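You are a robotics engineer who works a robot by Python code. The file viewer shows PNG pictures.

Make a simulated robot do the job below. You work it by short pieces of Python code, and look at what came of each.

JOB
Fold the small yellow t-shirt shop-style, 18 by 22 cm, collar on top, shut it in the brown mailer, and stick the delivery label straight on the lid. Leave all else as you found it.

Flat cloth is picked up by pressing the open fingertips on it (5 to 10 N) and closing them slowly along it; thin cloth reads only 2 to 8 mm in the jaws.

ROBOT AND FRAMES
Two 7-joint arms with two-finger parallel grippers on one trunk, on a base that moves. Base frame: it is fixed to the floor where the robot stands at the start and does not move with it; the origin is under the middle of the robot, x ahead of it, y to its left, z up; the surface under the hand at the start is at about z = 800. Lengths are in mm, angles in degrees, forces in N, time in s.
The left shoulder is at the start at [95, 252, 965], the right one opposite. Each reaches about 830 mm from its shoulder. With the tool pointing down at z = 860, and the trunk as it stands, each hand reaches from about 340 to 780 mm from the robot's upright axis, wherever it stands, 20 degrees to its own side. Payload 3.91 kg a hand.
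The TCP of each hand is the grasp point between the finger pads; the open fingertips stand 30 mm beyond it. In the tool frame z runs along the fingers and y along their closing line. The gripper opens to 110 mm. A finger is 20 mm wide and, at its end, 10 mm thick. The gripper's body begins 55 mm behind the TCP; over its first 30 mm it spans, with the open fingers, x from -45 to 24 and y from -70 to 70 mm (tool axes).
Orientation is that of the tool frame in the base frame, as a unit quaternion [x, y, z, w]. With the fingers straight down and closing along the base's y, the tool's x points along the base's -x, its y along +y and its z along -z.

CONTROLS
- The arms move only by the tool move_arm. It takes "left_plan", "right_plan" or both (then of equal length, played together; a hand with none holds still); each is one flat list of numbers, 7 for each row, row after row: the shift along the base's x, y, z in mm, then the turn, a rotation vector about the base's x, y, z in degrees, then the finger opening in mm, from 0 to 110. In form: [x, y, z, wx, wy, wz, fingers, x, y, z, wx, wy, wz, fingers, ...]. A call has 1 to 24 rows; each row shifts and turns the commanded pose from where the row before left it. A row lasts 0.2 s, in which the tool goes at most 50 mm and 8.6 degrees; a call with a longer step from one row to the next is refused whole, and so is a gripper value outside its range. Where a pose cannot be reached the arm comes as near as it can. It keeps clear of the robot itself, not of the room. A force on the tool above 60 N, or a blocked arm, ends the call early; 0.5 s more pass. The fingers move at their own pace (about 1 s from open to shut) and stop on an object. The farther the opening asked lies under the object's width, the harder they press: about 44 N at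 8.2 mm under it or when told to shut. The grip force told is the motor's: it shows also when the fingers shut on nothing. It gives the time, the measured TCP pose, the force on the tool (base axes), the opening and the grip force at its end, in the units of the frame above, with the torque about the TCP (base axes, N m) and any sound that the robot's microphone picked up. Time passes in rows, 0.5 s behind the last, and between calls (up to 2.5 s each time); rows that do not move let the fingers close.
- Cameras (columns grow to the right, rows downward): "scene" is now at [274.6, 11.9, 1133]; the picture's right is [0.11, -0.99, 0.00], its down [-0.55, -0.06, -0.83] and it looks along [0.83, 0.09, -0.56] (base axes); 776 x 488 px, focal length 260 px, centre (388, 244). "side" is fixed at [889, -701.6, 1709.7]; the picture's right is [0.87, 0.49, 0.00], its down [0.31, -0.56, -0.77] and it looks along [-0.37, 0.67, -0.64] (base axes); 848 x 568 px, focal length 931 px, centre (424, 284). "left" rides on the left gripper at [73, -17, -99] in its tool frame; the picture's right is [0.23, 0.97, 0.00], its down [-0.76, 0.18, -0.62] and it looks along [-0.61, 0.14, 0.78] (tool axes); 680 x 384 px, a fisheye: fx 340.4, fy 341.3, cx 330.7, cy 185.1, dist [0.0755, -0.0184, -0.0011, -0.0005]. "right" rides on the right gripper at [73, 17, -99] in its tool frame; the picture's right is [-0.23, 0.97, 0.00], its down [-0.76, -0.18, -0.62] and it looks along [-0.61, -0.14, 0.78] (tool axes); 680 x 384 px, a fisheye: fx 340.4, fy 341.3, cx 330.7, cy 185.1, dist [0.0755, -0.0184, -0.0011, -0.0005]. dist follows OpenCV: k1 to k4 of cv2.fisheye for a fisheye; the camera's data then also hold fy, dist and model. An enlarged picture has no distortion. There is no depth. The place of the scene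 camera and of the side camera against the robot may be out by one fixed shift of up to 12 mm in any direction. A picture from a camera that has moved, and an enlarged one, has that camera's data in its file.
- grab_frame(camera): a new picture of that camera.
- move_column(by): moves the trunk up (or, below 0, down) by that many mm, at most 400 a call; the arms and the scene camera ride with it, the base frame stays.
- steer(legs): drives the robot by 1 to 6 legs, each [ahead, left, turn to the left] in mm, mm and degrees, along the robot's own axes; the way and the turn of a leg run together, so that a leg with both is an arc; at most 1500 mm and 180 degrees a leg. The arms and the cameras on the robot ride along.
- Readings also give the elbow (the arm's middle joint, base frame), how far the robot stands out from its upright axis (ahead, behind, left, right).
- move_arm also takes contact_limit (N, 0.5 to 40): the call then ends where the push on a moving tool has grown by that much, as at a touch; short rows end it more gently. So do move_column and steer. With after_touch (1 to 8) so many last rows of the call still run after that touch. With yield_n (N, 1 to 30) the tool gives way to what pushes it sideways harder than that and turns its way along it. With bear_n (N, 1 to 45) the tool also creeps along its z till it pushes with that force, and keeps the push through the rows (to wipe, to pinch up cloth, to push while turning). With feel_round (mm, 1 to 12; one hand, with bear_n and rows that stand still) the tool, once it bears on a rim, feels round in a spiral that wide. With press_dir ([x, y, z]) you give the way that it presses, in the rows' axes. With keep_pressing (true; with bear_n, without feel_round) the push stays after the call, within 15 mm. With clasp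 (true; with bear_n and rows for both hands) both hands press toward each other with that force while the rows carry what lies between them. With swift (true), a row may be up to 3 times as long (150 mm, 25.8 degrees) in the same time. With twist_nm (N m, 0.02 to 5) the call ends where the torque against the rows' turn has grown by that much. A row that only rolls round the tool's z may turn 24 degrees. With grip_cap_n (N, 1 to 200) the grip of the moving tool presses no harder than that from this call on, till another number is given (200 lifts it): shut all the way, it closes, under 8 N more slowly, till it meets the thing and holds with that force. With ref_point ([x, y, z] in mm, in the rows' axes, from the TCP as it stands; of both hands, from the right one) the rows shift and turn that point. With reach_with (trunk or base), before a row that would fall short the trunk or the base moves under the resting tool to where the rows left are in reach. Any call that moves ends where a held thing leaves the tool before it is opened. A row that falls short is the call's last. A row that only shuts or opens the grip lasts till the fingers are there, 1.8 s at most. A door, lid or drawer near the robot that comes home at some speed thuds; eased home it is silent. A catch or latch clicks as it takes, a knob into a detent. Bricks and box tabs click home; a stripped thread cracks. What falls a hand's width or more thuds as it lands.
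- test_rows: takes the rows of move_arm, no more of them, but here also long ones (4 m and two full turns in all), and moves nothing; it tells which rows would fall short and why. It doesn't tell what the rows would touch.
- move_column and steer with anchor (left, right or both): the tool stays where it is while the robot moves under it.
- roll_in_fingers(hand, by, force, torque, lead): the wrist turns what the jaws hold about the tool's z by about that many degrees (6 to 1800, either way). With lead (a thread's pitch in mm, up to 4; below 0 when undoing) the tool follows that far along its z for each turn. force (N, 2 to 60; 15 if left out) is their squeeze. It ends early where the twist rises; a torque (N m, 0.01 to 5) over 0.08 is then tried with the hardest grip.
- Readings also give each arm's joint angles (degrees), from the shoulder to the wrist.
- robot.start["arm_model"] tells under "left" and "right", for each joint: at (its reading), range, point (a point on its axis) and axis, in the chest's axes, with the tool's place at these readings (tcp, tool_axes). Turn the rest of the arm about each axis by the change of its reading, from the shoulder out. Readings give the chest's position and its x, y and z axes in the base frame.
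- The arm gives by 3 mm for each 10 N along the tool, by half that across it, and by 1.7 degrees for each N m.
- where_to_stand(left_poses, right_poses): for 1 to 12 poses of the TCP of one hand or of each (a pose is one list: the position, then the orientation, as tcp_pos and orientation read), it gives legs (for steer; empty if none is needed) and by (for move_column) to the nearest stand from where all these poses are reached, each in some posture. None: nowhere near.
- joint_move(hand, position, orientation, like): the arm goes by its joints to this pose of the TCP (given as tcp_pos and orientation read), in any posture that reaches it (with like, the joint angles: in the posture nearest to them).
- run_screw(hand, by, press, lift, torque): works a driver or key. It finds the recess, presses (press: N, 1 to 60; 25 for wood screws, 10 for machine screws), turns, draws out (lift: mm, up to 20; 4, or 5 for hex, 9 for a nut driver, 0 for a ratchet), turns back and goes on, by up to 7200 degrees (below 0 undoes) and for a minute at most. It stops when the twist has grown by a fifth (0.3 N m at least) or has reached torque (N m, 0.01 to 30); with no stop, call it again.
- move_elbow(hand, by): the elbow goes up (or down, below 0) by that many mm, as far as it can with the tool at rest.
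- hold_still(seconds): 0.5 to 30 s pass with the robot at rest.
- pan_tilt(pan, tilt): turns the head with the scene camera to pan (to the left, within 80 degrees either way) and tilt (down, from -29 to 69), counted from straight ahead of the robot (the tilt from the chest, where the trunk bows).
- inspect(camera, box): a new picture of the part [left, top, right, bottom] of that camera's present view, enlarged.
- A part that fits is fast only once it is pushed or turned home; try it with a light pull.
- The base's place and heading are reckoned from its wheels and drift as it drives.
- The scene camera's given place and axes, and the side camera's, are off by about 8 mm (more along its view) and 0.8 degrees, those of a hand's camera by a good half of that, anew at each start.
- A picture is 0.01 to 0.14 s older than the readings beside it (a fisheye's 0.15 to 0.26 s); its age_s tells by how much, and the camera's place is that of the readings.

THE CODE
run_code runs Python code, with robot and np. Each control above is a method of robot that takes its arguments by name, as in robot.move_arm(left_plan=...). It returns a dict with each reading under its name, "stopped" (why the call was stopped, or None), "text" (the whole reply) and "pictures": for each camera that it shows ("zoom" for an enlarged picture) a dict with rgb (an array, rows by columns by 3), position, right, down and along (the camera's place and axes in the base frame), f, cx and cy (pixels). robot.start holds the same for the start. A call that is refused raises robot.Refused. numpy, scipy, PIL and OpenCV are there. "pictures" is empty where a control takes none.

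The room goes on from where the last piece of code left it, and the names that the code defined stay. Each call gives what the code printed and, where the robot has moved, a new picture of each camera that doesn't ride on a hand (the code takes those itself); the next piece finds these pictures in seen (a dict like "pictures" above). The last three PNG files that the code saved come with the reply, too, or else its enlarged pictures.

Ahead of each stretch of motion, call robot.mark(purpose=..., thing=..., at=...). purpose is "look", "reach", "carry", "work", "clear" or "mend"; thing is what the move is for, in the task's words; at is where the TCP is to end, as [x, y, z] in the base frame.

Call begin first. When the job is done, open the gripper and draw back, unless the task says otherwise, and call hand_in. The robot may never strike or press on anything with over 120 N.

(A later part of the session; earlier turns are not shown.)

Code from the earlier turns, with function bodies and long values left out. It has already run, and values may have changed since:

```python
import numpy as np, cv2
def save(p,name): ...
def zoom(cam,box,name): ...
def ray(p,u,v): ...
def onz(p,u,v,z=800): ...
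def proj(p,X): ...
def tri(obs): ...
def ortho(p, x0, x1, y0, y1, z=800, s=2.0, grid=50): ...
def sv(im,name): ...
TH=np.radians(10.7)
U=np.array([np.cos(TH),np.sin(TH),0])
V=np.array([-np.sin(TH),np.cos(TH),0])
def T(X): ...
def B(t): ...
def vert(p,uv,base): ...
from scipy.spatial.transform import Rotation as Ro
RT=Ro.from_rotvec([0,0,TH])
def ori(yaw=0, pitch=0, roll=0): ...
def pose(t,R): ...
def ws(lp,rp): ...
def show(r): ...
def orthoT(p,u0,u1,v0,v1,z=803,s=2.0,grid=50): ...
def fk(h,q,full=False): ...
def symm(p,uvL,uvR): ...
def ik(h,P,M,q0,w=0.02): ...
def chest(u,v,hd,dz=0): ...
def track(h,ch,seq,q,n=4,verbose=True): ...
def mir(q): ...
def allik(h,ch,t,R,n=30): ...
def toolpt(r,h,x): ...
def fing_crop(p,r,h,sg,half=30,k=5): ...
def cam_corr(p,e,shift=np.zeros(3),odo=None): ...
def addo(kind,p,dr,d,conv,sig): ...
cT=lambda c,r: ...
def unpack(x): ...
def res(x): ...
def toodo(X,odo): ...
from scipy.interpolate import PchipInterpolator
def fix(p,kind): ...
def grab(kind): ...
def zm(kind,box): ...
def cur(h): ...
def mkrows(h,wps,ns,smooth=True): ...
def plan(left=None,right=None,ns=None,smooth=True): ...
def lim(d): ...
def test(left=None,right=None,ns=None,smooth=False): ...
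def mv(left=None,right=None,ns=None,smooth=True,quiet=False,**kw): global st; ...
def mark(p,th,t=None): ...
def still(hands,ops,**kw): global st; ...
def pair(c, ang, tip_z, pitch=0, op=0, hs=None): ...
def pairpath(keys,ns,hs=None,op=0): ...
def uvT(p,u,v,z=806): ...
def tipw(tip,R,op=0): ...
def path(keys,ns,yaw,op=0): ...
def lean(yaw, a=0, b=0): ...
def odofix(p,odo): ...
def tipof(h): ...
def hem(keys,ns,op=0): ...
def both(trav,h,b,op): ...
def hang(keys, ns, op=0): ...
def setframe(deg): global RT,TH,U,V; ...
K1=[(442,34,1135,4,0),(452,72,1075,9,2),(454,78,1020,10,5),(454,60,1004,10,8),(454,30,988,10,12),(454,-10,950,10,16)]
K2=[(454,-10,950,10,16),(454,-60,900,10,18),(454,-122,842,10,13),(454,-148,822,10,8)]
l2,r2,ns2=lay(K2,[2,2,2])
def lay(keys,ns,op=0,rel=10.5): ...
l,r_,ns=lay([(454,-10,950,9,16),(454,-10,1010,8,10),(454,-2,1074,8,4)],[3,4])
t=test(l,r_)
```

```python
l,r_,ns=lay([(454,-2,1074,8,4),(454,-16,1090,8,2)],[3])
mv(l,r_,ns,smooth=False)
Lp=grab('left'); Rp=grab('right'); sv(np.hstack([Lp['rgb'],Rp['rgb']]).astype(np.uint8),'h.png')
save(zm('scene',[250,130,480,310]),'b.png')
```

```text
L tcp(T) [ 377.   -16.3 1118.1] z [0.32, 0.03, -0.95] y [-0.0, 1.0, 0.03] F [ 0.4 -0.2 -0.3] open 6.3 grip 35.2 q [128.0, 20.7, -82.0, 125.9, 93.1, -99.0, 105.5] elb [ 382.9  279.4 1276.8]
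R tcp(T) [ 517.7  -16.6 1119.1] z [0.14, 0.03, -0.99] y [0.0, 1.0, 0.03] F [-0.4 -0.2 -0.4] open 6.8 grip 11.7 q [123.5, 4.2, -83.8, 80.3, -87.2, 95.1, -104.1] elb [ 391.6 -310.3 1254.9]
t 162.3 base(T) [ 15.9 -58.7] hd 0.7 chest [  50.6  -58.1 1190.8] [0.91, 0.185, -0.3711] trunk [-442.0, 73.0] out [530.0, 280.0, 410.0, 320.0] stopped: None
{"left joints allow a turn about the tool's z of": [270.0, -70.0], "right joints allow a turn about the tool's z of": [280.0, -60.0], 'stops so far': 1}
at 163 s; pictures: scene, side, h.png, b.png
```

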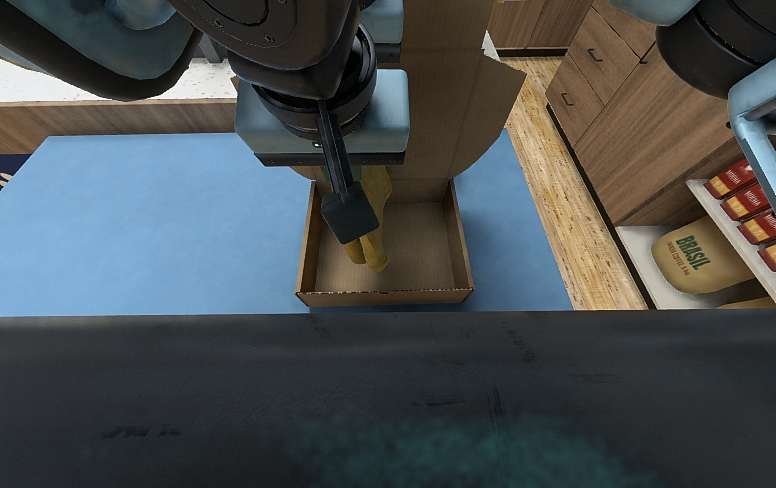

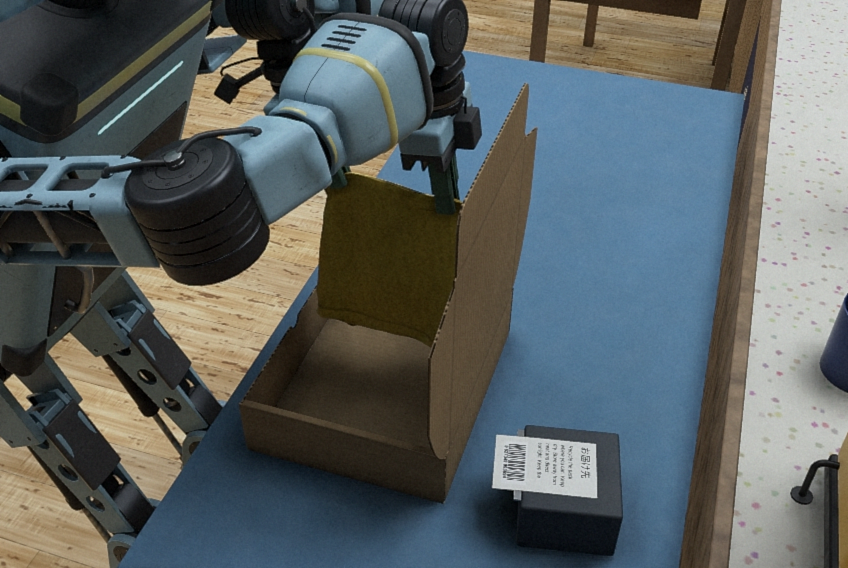

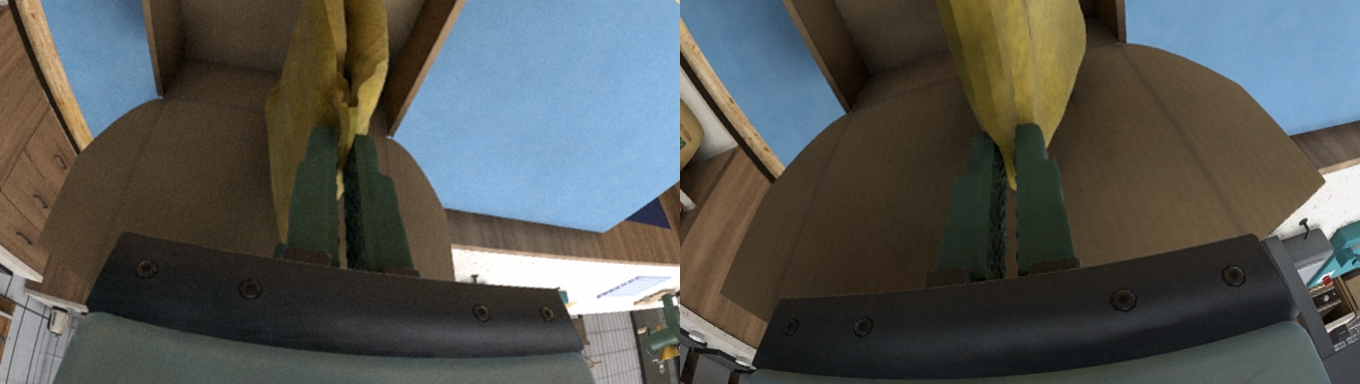

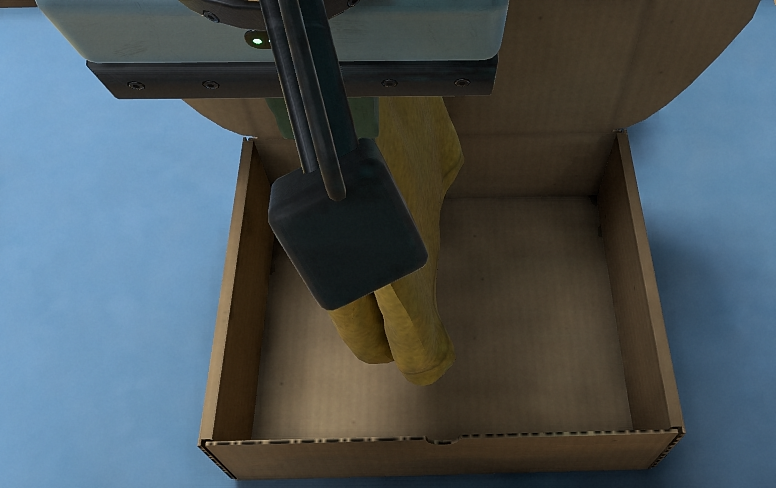

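```python
mark('carry','folded t-shirt',[515,-154,852])
l,r_,ns=lay([(454,-16,1090,8,2),(454,10,1048,8,2),(454,56,1026,8,3),(454,68,1016,8,5),(454,54,1003,8,8),(454,26,987,8,12),(454,-12,950,8,16),(454,-45,917,8,17)],[3,4,2,2,3,3,3])
t=test(l,r_)
if 'every row' in t['text']:
    mv(l,r_,ns,smooth=False)
    Lp=grab('left'); Rp=grab('right'); sv(np.hstack([Lp['rgb'],Rp['rgb']]).astype(np.uint8),'h.png')
    save(zm('scene',[270,170,450,310]),'b.png'); save(zm('left',[230,0,520,260]),'a.png')
```

```text
every row is in reach
L tcp(T) [375.8 -53.7 944. ] z [0.32, 0.27, -0.91] y [-0.0, 0.96, 0.28] F [ 0.1 -0.  -0.2] open 6.3 grip 35.5 q [115.4, 3.3, -104.8, 116.2, 75.9, -97.7, 111.9] elb [ 407.   179.1 1195.8]
R tcp(T) [518.3 -54.1 945.7] z [0.14, 0.29, -0.95] y [0.0, 0.96, 0.29] F [-0.1 -0.2 -0.1] open 6.8 grip 11.8 q [103.9, 19.7, -89.7, 95.6, -101.3, 69.9, -102.9] elb [ 384.4 -398.8 1138.1]
t 167.7 base(T) [ 15.9 -58.6] hd 0.7 chest [  50.8  -57.8 1190.3] [0.9096, 0.1849, -0.3721] trunk [-442.0, 73.0] out [530.0, 280.0, 320.0, 400.0] stopped: None
{"left joints allow a turn about the tool's z of": [280.0, -60.0], "right joints allow a turn about the tool's z of": [300.0, -70.0], 'stops so far': 1}
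at 168 s; pictures: scene, side, h.png, b.png, a.png
```

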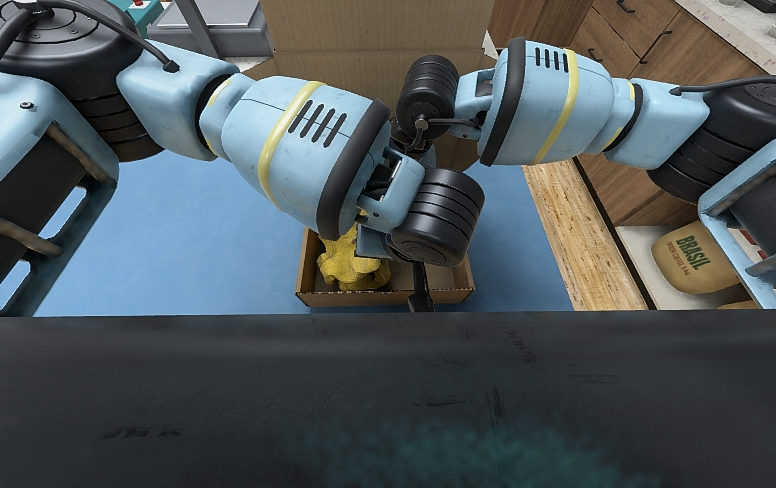

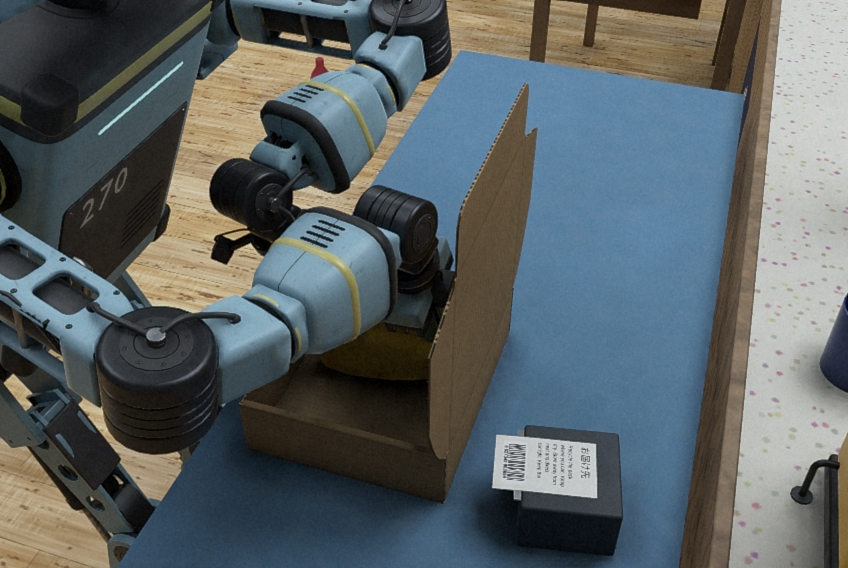

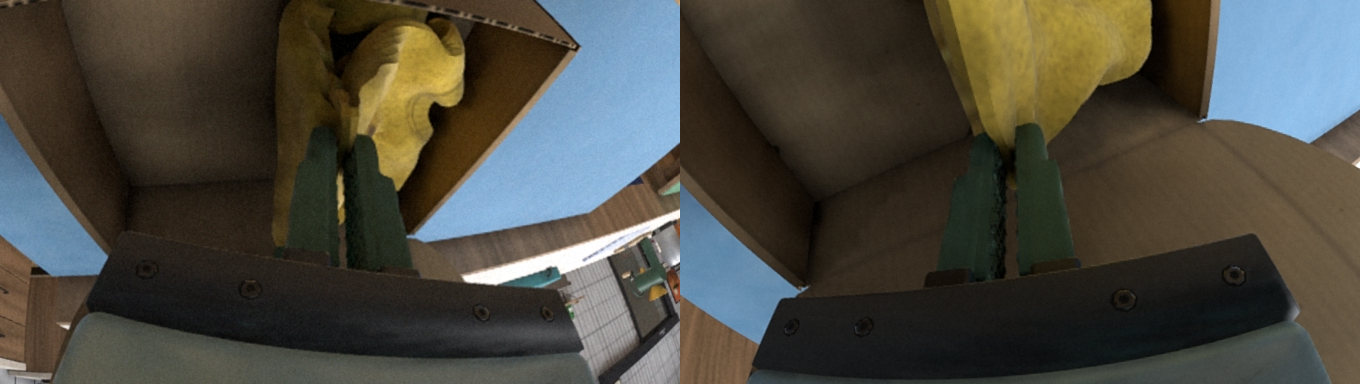

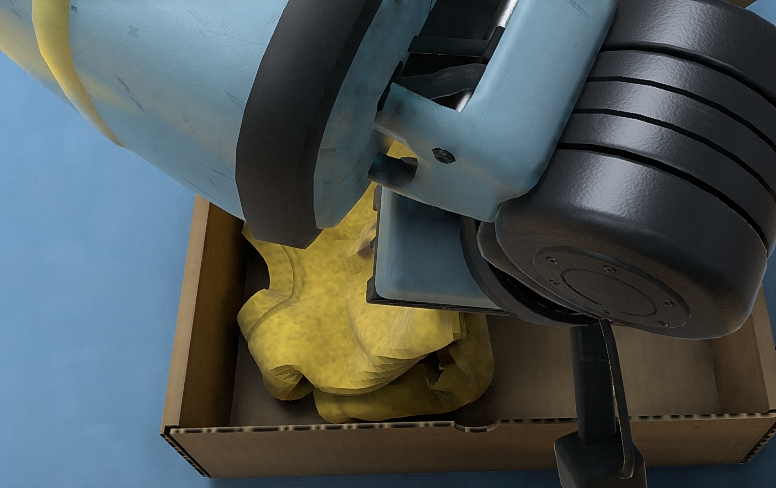

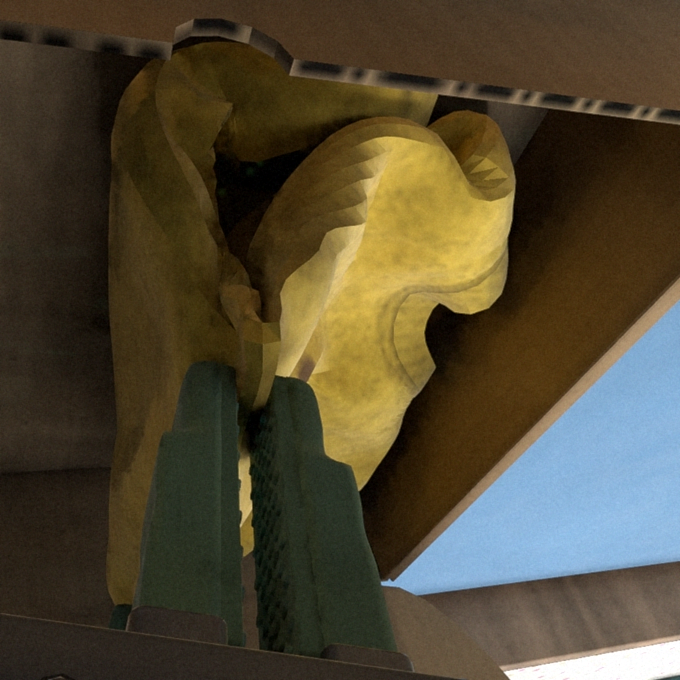

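```python
l,r_,ns=lay([(454,-45,917,8,17),(455,-90,882,8,16),(456,-132,848,8,12),(456,-153,828,8,7)],[4,4,3])
t=test(l,r_)
if 'every row' in t['text']:
    mv(l,r_,ns,smooth=False,contact_limit=10)
    Lp=grab('left'); Rp=grab('right'); sv(np.hstack([Lp['rgb'],Rp['rgb']]).astype(np.uint8),'h.png')
    save(zm('scene',[280,170,480,310]),'b.png'); save(zm('left',[230,0,600,260]),'a.png')
```

```text
every row is in reach
L tcp(T) [ 378.9 -156.7  856.6] z [0.31, 0.12, -0.94] y [0.0, 0.99, 0.13] F [-0.2  0.5  1. ] open 6.3 grip 35.3 q [104.8, -9.9, -109.8, 96.5, 65.9, -86.1, 111.4] elb [ 391.1  103.3 1131.9]
R tcp(T) [ 519.8 -156.9  857.8] z [0.14, 0.12, -0.98] y [0.0, 0.99, 0.13] F [-0.1  0.   0.2] open 6.8 grip 11.9 q [99.8, 29.0, -97.7, 97.3, -107.6, 68.7, -108.4] elb [ 360.7 -450.  1114.2]
t 174.2 base(T) [ 15.9 -58.7] hd 0.7 chest [  50.8  -58.1 1189.9] [0.9092, 0.1849, -0.373] trunk [-442.0, 73.0] out [540.0, 280.0, 320.0, 460.0] stopped: None
{"left joints allow a turn about the tool's z of": [150.0, -90.0], "right joints allow a turn about the tool's z of": [300.0, -60.0], 'stops so far': 1}
at 174 s; pictures: scene, side, h.png, b.png, a.png
```

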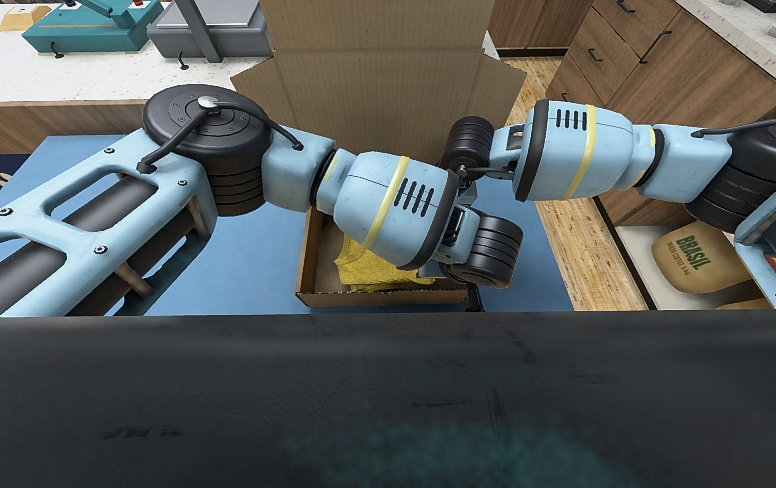

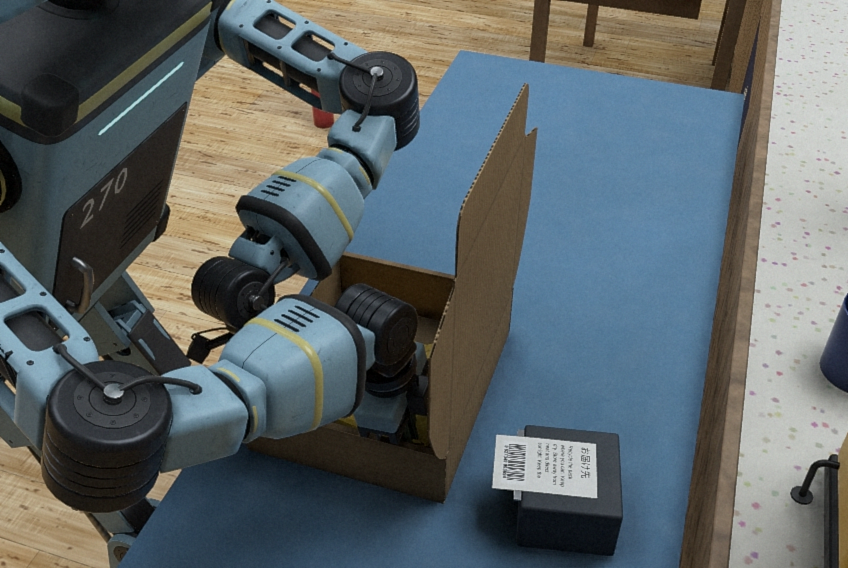

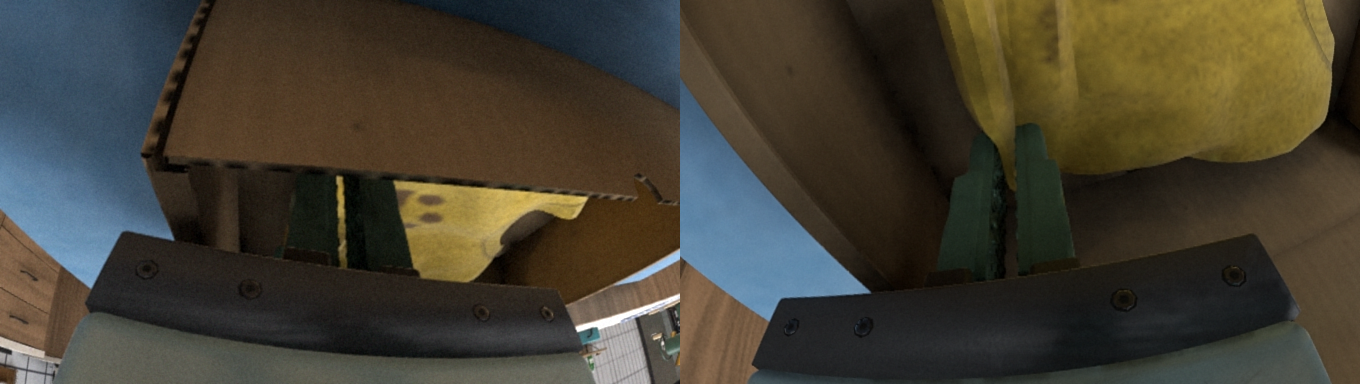

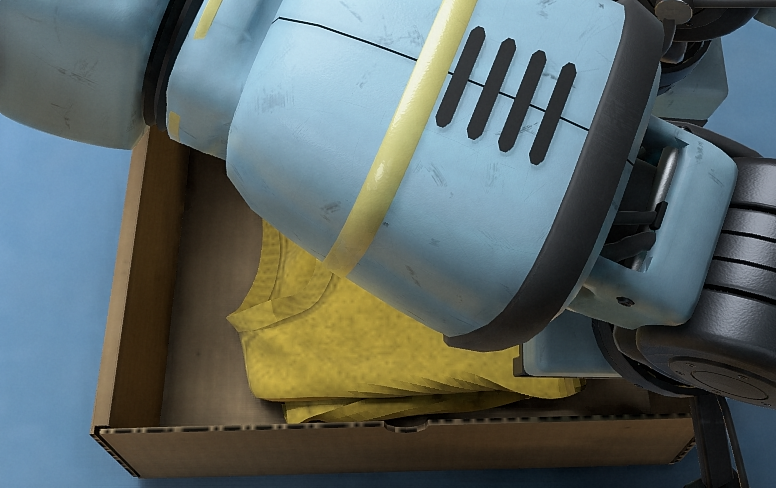

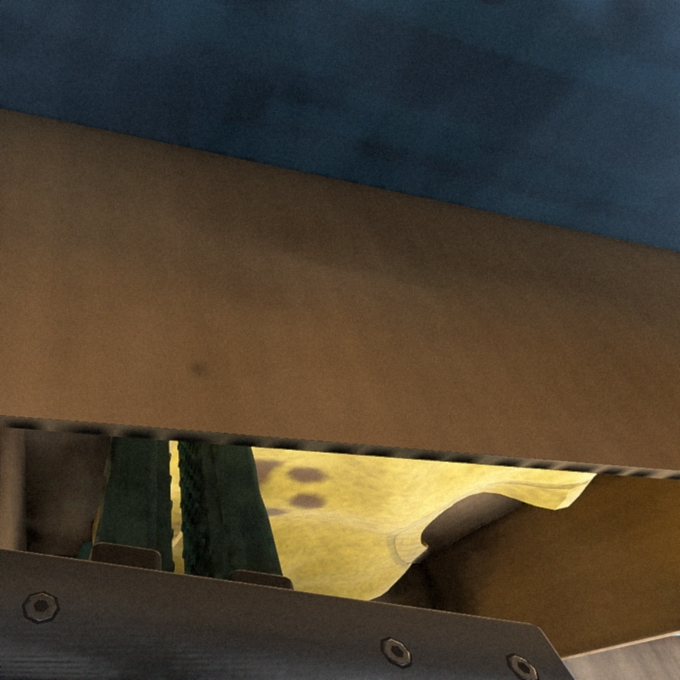

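```python
mark('clear','folded t-shirt',[430,-230,1010])
l,r_,ns=lay([(456,-153,828,8,7),(456,-153,827,8,7)],[3],op=20)
l2,r2,ns2=lay([(456,-153,827,8,7),(456,-155,860,8,6),(452,-152,915,8,3)],[3,2],op=22)
l3=[tipw([395,-40,950],lean(0,16,0),22),tipw([410,130,975],lean(0,14,0),22)]; r3=[tipw([480,-200,945],lean(0,10,0),22),tipw([410,-235,975],lean(0,14,0),22)]
mv(l+l2+l3,r_+r2+r3,ns+ns2+[4,5],smooth=False)
zz=zm('scene',[280,165,490,312]); save(zz,'b.png'); sv(orthoT(zz,320,590,-210,110,z=822,s=3,grid=50),'o1.png'); save(zm('side',[230,240,480,470]),'z.png')
```

```text
L tcp(T) [ 403.   131.1 1004.4] z [0.24, -0.01, -0.97] y [-0.0, 1.0, -0.01] F [0.1 0.1 0.5] open 20.2 grip 0.0 q [120.2, 52.3, -97.8, 137.2, 78.6, -84.0, 86.8] elb [ 302.7  435.2 1212. ]
R tcp(T) [ 402.8 -234.2 1004.8] z [0.25, -0.0, -0.97] y [-0.01, 1.0, -0.01] F [ 0.3 -0.3  0.2] open 22.8 grip 0.1 q [116.4, 47.2, -93.7, 135.1, -102.3, 87.1, -92.9] elb [ 308.6 -537.9 1200.8]
t 178.2 base(T) [ 15.8 -58.6] hd 0.7 chest [  50.9  -57.8 1190.4] [0.9097, 0.1849, -0.3719] trunk [-442.0, 73.0] out [410.0, 280.0, 570.0, 540.0] stopped: None
{"left joints allow a turn about the tool's z of": [260.0, -80.0], "right joints allow a turn about the tool's z of": [270.0, -80.0], 'stops so far': 1}
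at 178 s; pictures: scene, side, b.png, o1.png, z.png
```

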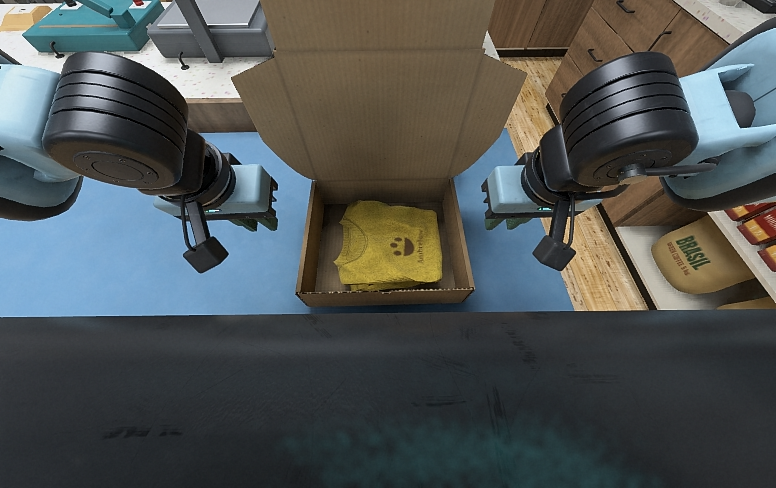

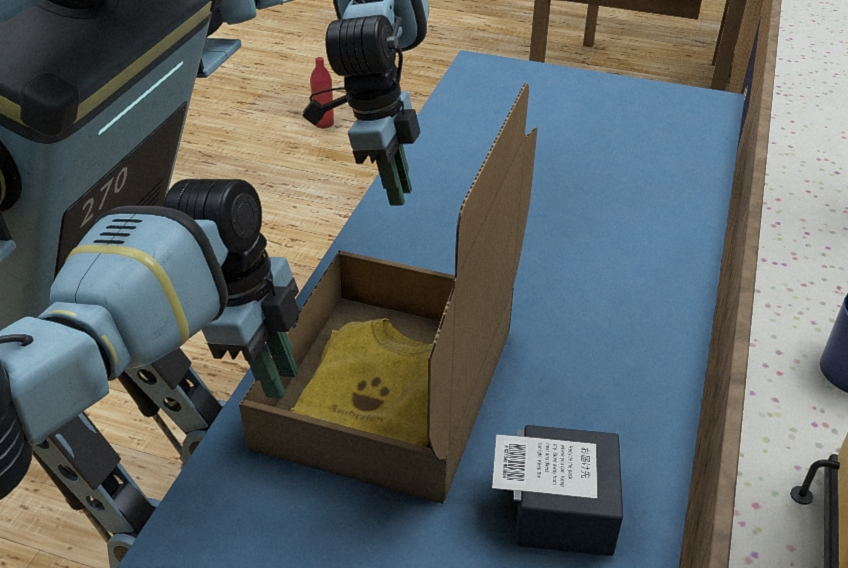

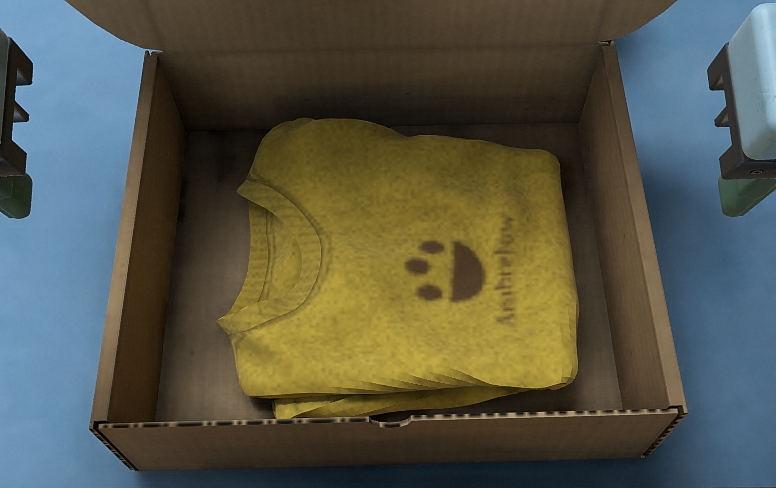

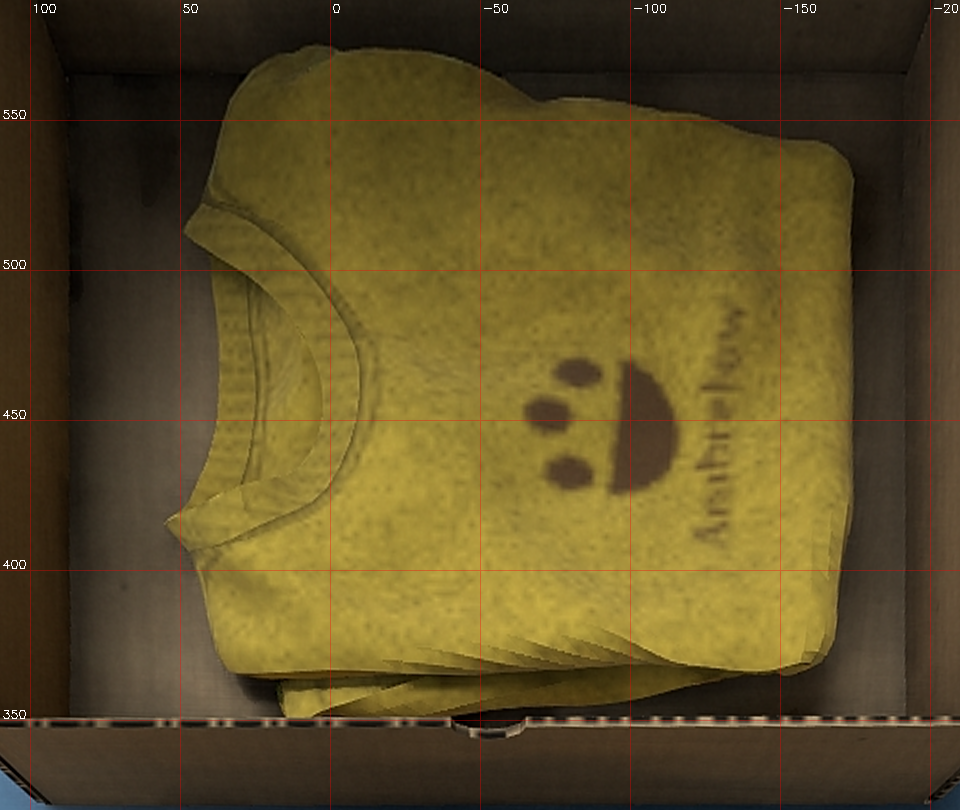

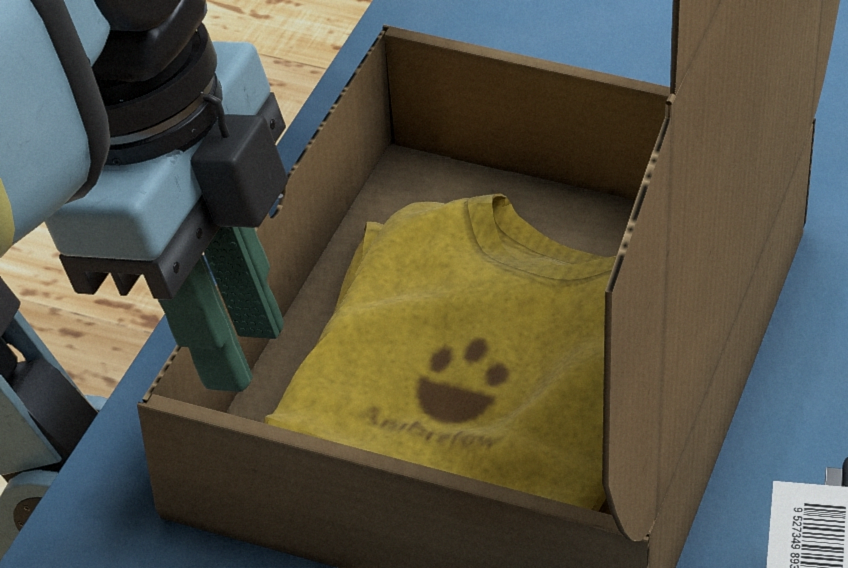

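```python
Lp=grab('left'); Rp=grab('right'); sv(np.hstack([Lp['rgb'],Rp['rgb']]).astype(np.uint8),'h.png')
la=zm('left',[0,0,260,240]); ra=zm('right',[420,0,680,240]); save(la,'a.png'); save(ra,'b.png')
```

```text
at 178 s; pictures: h.png, a.png, b.png
```

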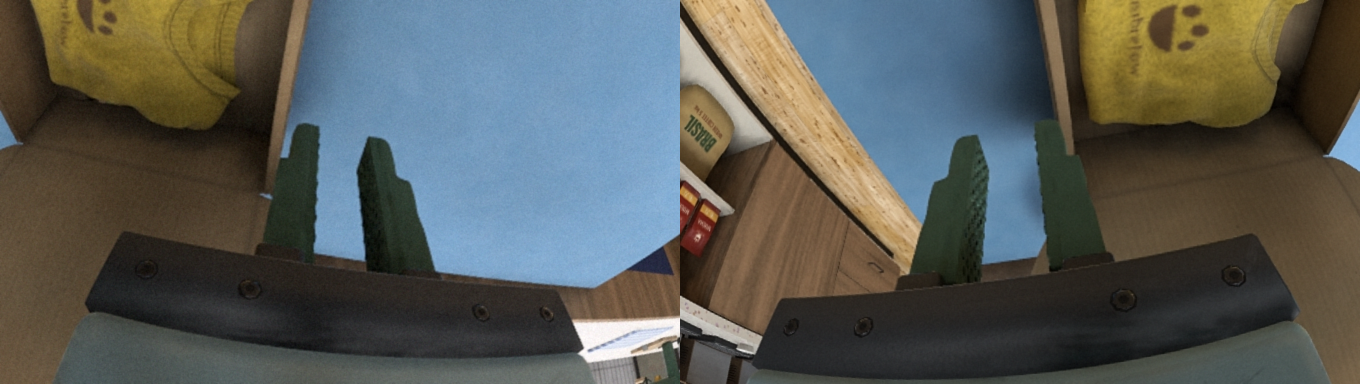

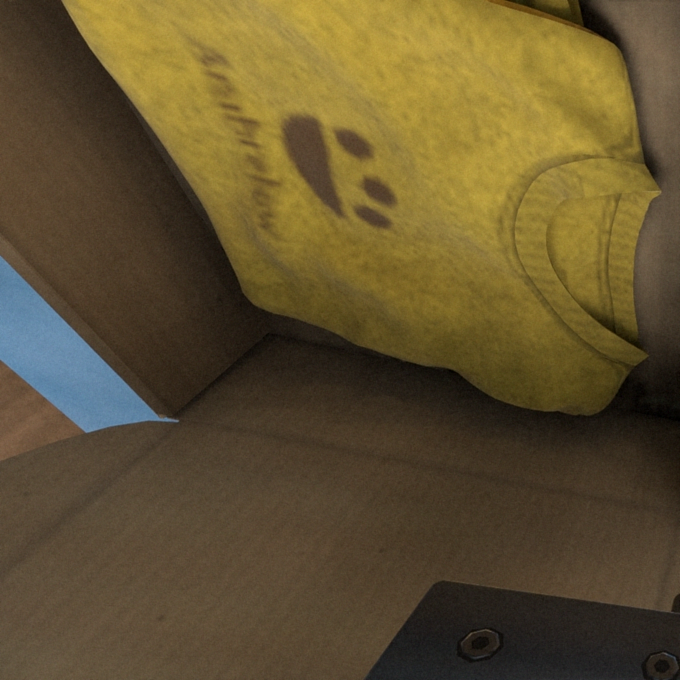

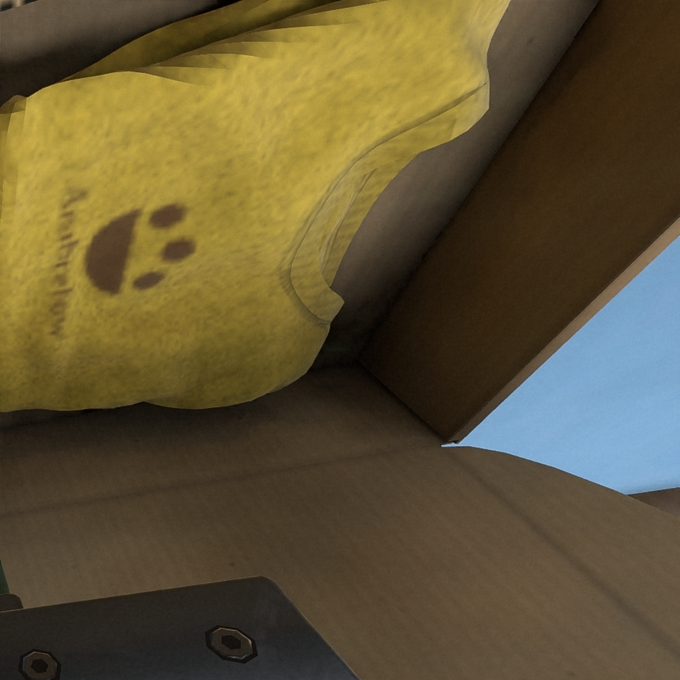

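```python
for n,o_ in dict(tipFar=[(zz,236,191),(la,648,356),(ra,344,302)],tipNear=[(zz,218,321),(la,661,194)],dot=[(zz,417,266),(la,377,190),(ra,177,249)],dotFar=[(zz,432,247),(la,372,217),(ra,148,280)],dotNear=[(zz,429,292),(la,352,143),(ra,168,215)],
   dip=[(zz,408,137),(la,455,371),(ra,143,403)],BLt=[(zz,146,52),(ra,461,443)],BRt=[(zz,614,43),(la,160,418)],floorBL=[(zz,186,130),(ra,360,364)],floorBR=[(zz,580,122),(la,268,335)]).items():
    X,e=tri(o_); print(n,T(X),e)
# silhouette rays in the u-z plane for the far bulge
for nm,p,uv in [('head',zz,(330,118)),('left',la,(560,412)),('right',ra,(205,409))]:
    o,d=ray(p,*uv); o=T(o); d=T(d); print(nm,[ (o+d*(z-o[2])/d[2]).round(0).tolist() for z in (810,825,840,855)])
for nm,uv in [('near hem',(300,416)),('near top',(300,396)),('fold',(577,300)),('foldfar',(558,170)),('farfold',(540,150)),('nearfold',(550,389))]:
    print(nm,T(onz(zz,*uv,812)),T(onz(zz,*uv,825)))
```

```text
tipFar [523.6  50.8 812.2] [3.4, 0.9, 2.6]
tipNear [423.1  56.4 811.2] [2.3, 2.3]
dot [451.4 -73.3 827.5] [2.5, 2.2, 4.6]
dotFar [467.3 -83.3 824.8] [2.8, 1.9, 4.8]
dotNear [435.  -80.2 822.6] [2.5, 2.2, 4.6]
dip [556.6 -68.4 828.9] [5.1, 2.3, 6.3]
BLt [583.4 100.1 888.8] [4.0, 4.0]
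BRt [ 581.7 -206.5  884.6] [0.4, 0.4]
floorBL [579.4  90.4 811.5] [4.5, 4.5]
floorBR [ 579.3 -198.4  804.5] [0.0, 0.0]
head [[583.0, -14.0, 810.0], [572.0, -15.0, 825.0], [560.0, -16.0, 840.0], [548.0, -17.0, 855.0]]
left [[593.0, -12.0, 810.0], [577.0, -6.0, 825.0], [562.0, 1.0, 840.0], [546.0, 7.0, 855.0]]
right [[605.0, -4.0, 810.0], [588.0, -16.0, 825.0], [571.0, -29.0, 840.0], [554.0, -41.0, 855.0]]
near hem [355.5   1.7 812. ] [351.1   0.2 825. ]
near top [368.3   2.  812. ] [363.6   0.6 825. ]
fold [ 429.3 -176.1  812. ] [ 423.1 -172.9  825. ]
foldfar [ 531.6 -175.4  812. ] [ 522.7 -172.2  825. ]
farfold [ 549.2 -164.5  812. ] [ 539.9 -161.6  825. ]
nearfold [ 368.9 -151.9  812. ] [ 364.2 -149.3  825. ]
at 178 s; pictures: none, as the robot has not moved
```

```python
mark('mend','folded t-shirt: square up its sides',[505,-8,850])
Lw=[tipw([440,70,960],lean(-55,8),80),tipw([478,10,935],lean(-90,3),110),tipw([502,-8,885],lean(-90,1),110)]
t=test(Lw+[tipw([505,-8,820],lean(-90,1),110)])
if 'every row' in t['text']:
    mv(left=Lw,ns=[7,5,4])
    Lp=grab('left'); save(Lp,'l.png'); sv(orthoT(Lp,320,600,-210,110,z=828,s=2.6,grid=50),'o1.png')
```

```text
every row is in reach
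L tcp(T) [501.2  -8.3 914.6] z [0.02, 0.0, -1.0] y [1.0, -0.0, 0.02] F [ 0.2 -0.   0.4] open 110.0 grip 0.0 q [110.8, 20.1, -102.1, 95.2, 86.7, -77.5, -13.6] elb [ 397.5  275.  1171.1]
R tcp(T) [ 403.1 -233.8 1004.1] z [0.24, -0.0, -0.97] y [-0.01, 1.0, -0.01] F [-0.1 -0.4  0.1] open 22.8 grip 0.1 q [116.4, 47.2, -93.8, 135.0, -102.3, 87.1, -93.0] elb [ 309.8 -538.  1201.1]
t 181.8 base(T) [ 15.9 -58.6] hd 0.7 chest [  50.9  -57.9 1190.6] [0.9098, 0.185, -0.3716] trunk [-442.0, 73.0] out [550.0, 280.0, 410.0, 540.0] stopped: None
{"left joints allow a turn about the tool's z of": [150.0, -180.0], 'stops so far': 1}
at 182 s; pictures: scene, side, l.png, o1.png
```

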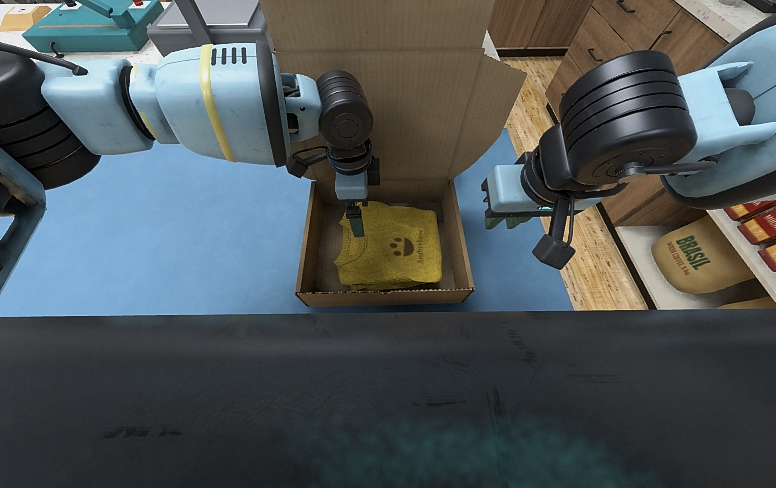

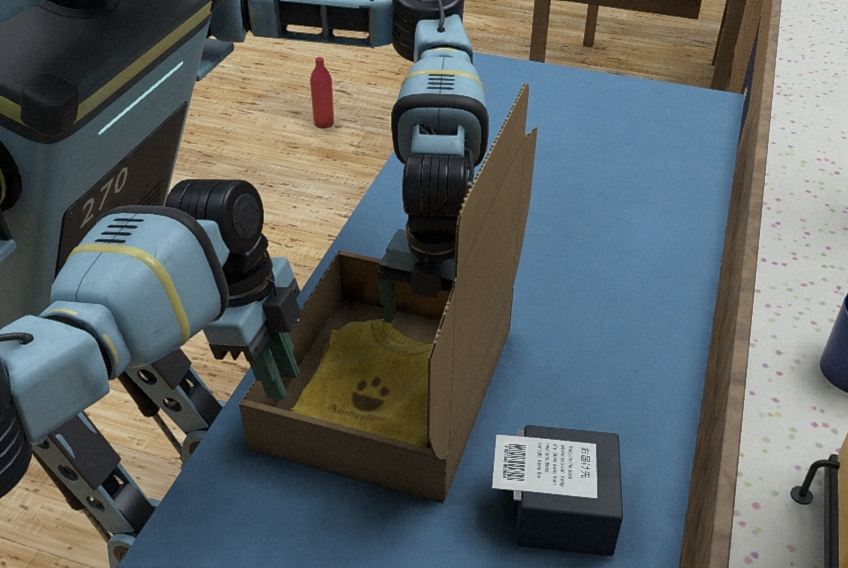

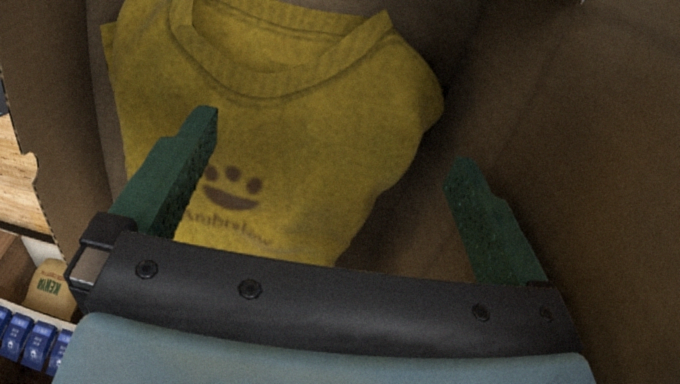

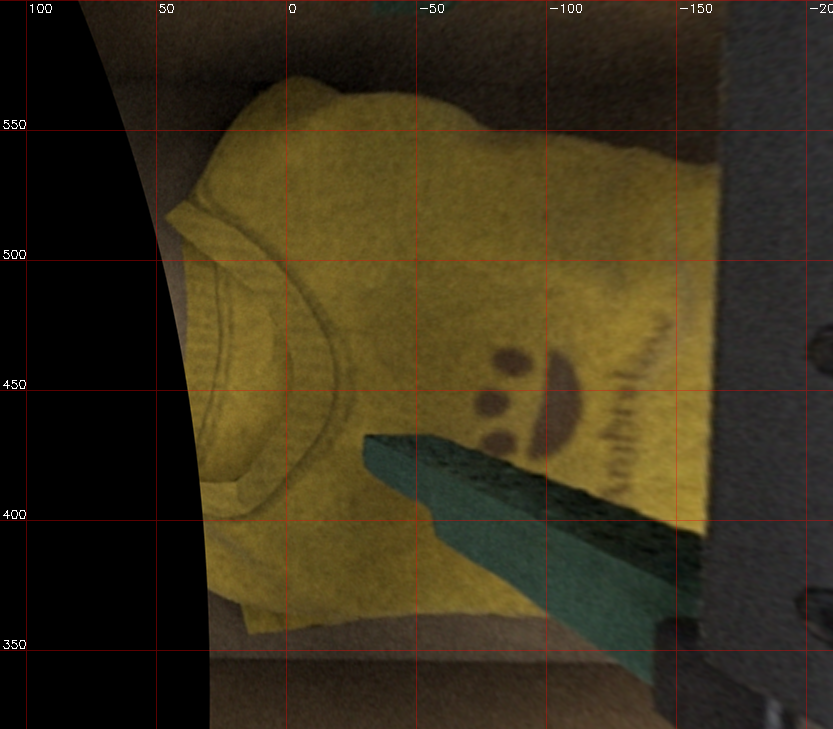

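```python
def bright(p,g=0.6):
    im=np.asarray(p['rgb']).astype(float); im=im/np.percentile(im,99.7); return (255*np.clip(im,0,1)**g).astype(np.uint8)
a1=zm('left',[300,0,500,200]); a2=zm('left',[60,0,260,200])
sv(np.hstack([bright(a2,0.8),bright(a1,0.8)]),'a.png')
a3=zm('scene',[335,185,415,240]); sv(bright(a3,0.8),'b.png')
```

```text
at 182 s; pictures: a.png, b.png
```

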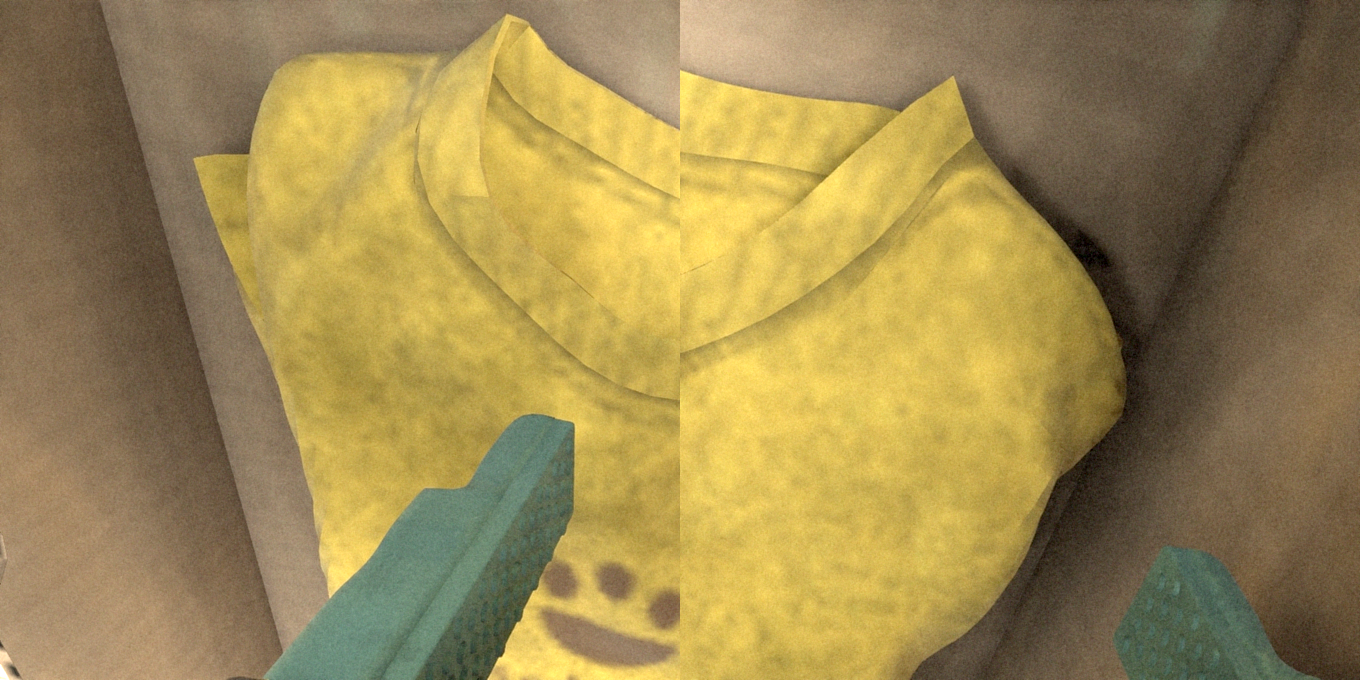

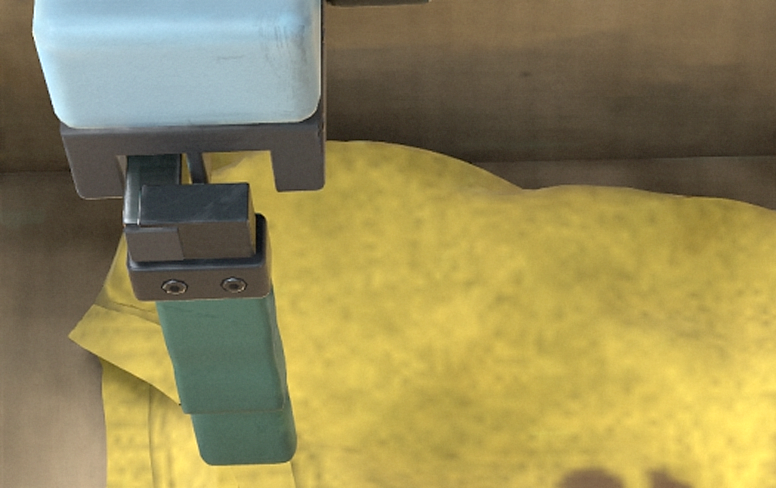

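```python
from scipy.ndimage import gaussian_filter, uniform_filter
def gray_ortho(p,box,z,s):
    im=orthoT(p,*box,z=z,s=s,grid=0).astype(float); g=np.log(im[...,0]+im[...,1]+20); valid=im.sum(2)>0
    return gaussian_filter(g,1.0*s)-gaussian_filter(g,4*s),valid
def sweep(ps,box,zs,s=1.0,w=17):
    best=[]
    for z in zs:
        G=[gray_ortho(p,box,z,s) for p in ps]; sc_=0
        for i in range(len(ps)):
            for j in range(i):
                a,b=G[i][0],G[j][0]; sc_=sc_+uniform_filter(a*b,w)/np.sqrt(uniform_filter(a*a,w)*uniform_filter(b*b,w)+1e-12)*(G[i][1]&G[j][1])
        best.append(sc_)
    best=np.array(best); return np.array(zs)[best.argmax(0)],best.max(0)
a4=zm('left',[90,0,470,260])
box=(340,585,-180,65)
Zm,Sc=sweep([a4,zz],box,list(range(800,862,2)))
print('      v:',list(range(40,-171,-20)))
for u in range(570,350,-15): print(u,[ (int(Zm[585-u,65-v]) if Sc[585-u,65-v]>0.45 else 0) for v in range(40,-171,-20)])
```

```text
v: [40, 20, 0, -20, -40, -60, -80, -100, -120, -140, -160]
570 [0, 836, 846, 840, 836, 834, 840, 0, 814, 810, 808]
555 [0, 842, 824, 842, 828, 852, 836, 834, 830, 824, 818]
540 [842, 844, 848, 852, 848, 854, 836, 832, 834, 816, 830]
525 [838, 852, 0, 0, 0, 850, 852, 848, 844, 836, 826]
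510 [800, 806, 0, 0, 0, 0, 846, 0, 858, 0, 826]
495 [0, 0, 0, 832, 0, 0, 0, 0, 840, 838, 824]
480 [826, 0, 0, 0, 0, 0, 830, 0, 840, 850, 824]
465 [822, 0, 850, 0, 0, 0, 830, 834, 830, 0, 824]
450 [818, 820, 0, 842, 0, 838, 832, 832, 828, 830, 822]
435 [818, 0, 0, 0, 0, 0, 830, 800, 826, 832, 822]
420 [0, 822, 836, 0, 0, 0, 848, 0, 828, 830, 822]
405 [0, 838, 836, 0, 0, 0, 0, 0, 0, 0, 822]
390 [840, 830, 0, 820, 0, 0, 0, 0, 0, 0, 0]
375 [0, 818, 824, 834, 832, 830, 856, 0, 0, 804, 0]
360 [822, 844, 834, 844, 844, 846, 846, 0, 0, 0, 0]
at 182 s; pictures: 242_zoom.png
```

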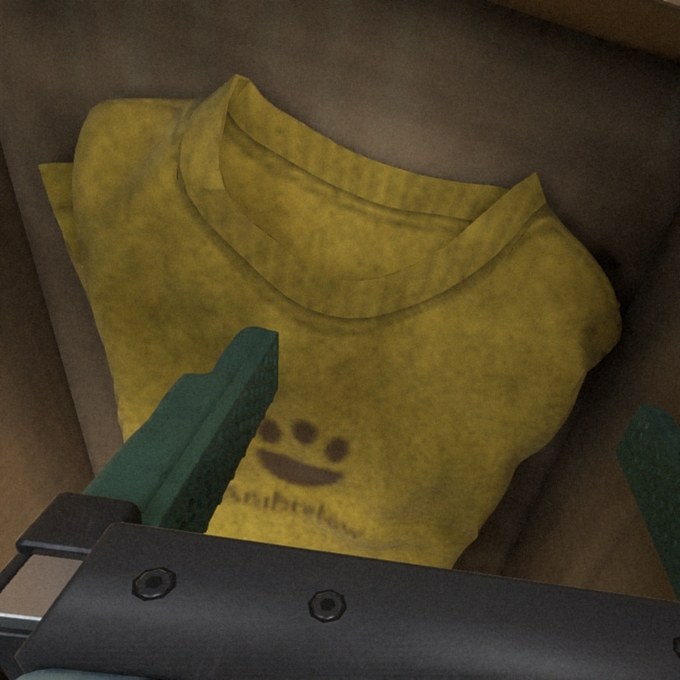

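```python
Rt=lean(-90,1.5)
mv(left=[tipw([511,-14,868],Rt,110),tipw([511.5,-14,828],Rt,110)],ns=[3,4],contact_limit=4)
Lp=grab('left'); save(Lp,'l.png')
```

```text
L tcp(T) [510.6 -14.7 858. ] z [0.03, 0.0, -1.0] y [1.0, -0.0, 0.03] F [ 0.2 -0.1  0.5] open 110.0 grip 0.1 q [105.0, 17.5, -104.2, 89.3, 81.7, -73.3, -15.2] elb [ 397.3  260.9 1137.1]
R tcp(T) [ 403.  -233.8 1004.1] z [0.24, -0.0, -0.97] y [-0.01, 1.0, -0.01] F [ 0.  -0.4  0. ] open 22.8 grip 0.0 q [116.4, 47.2, -93.8, 135.0, -102.3, 87.1, -93.0] elb [ 309.8 -538.  1201.1]
t 184.6 base(T) [ 15.9 -58.7] hd 0.7 chest [  50.9  -57.9 1190.5] [0.9098, 0.185, -0.3716] trunk [-442.0, 73.0] out [560.0, 280.0, 400.0, 540.0] stopped: None
{"left joints allow a turn about the tool's z of": [150.0, -190.0], 'stops so far': 1}
at 185 s; pictures: scene, side, l.png
```

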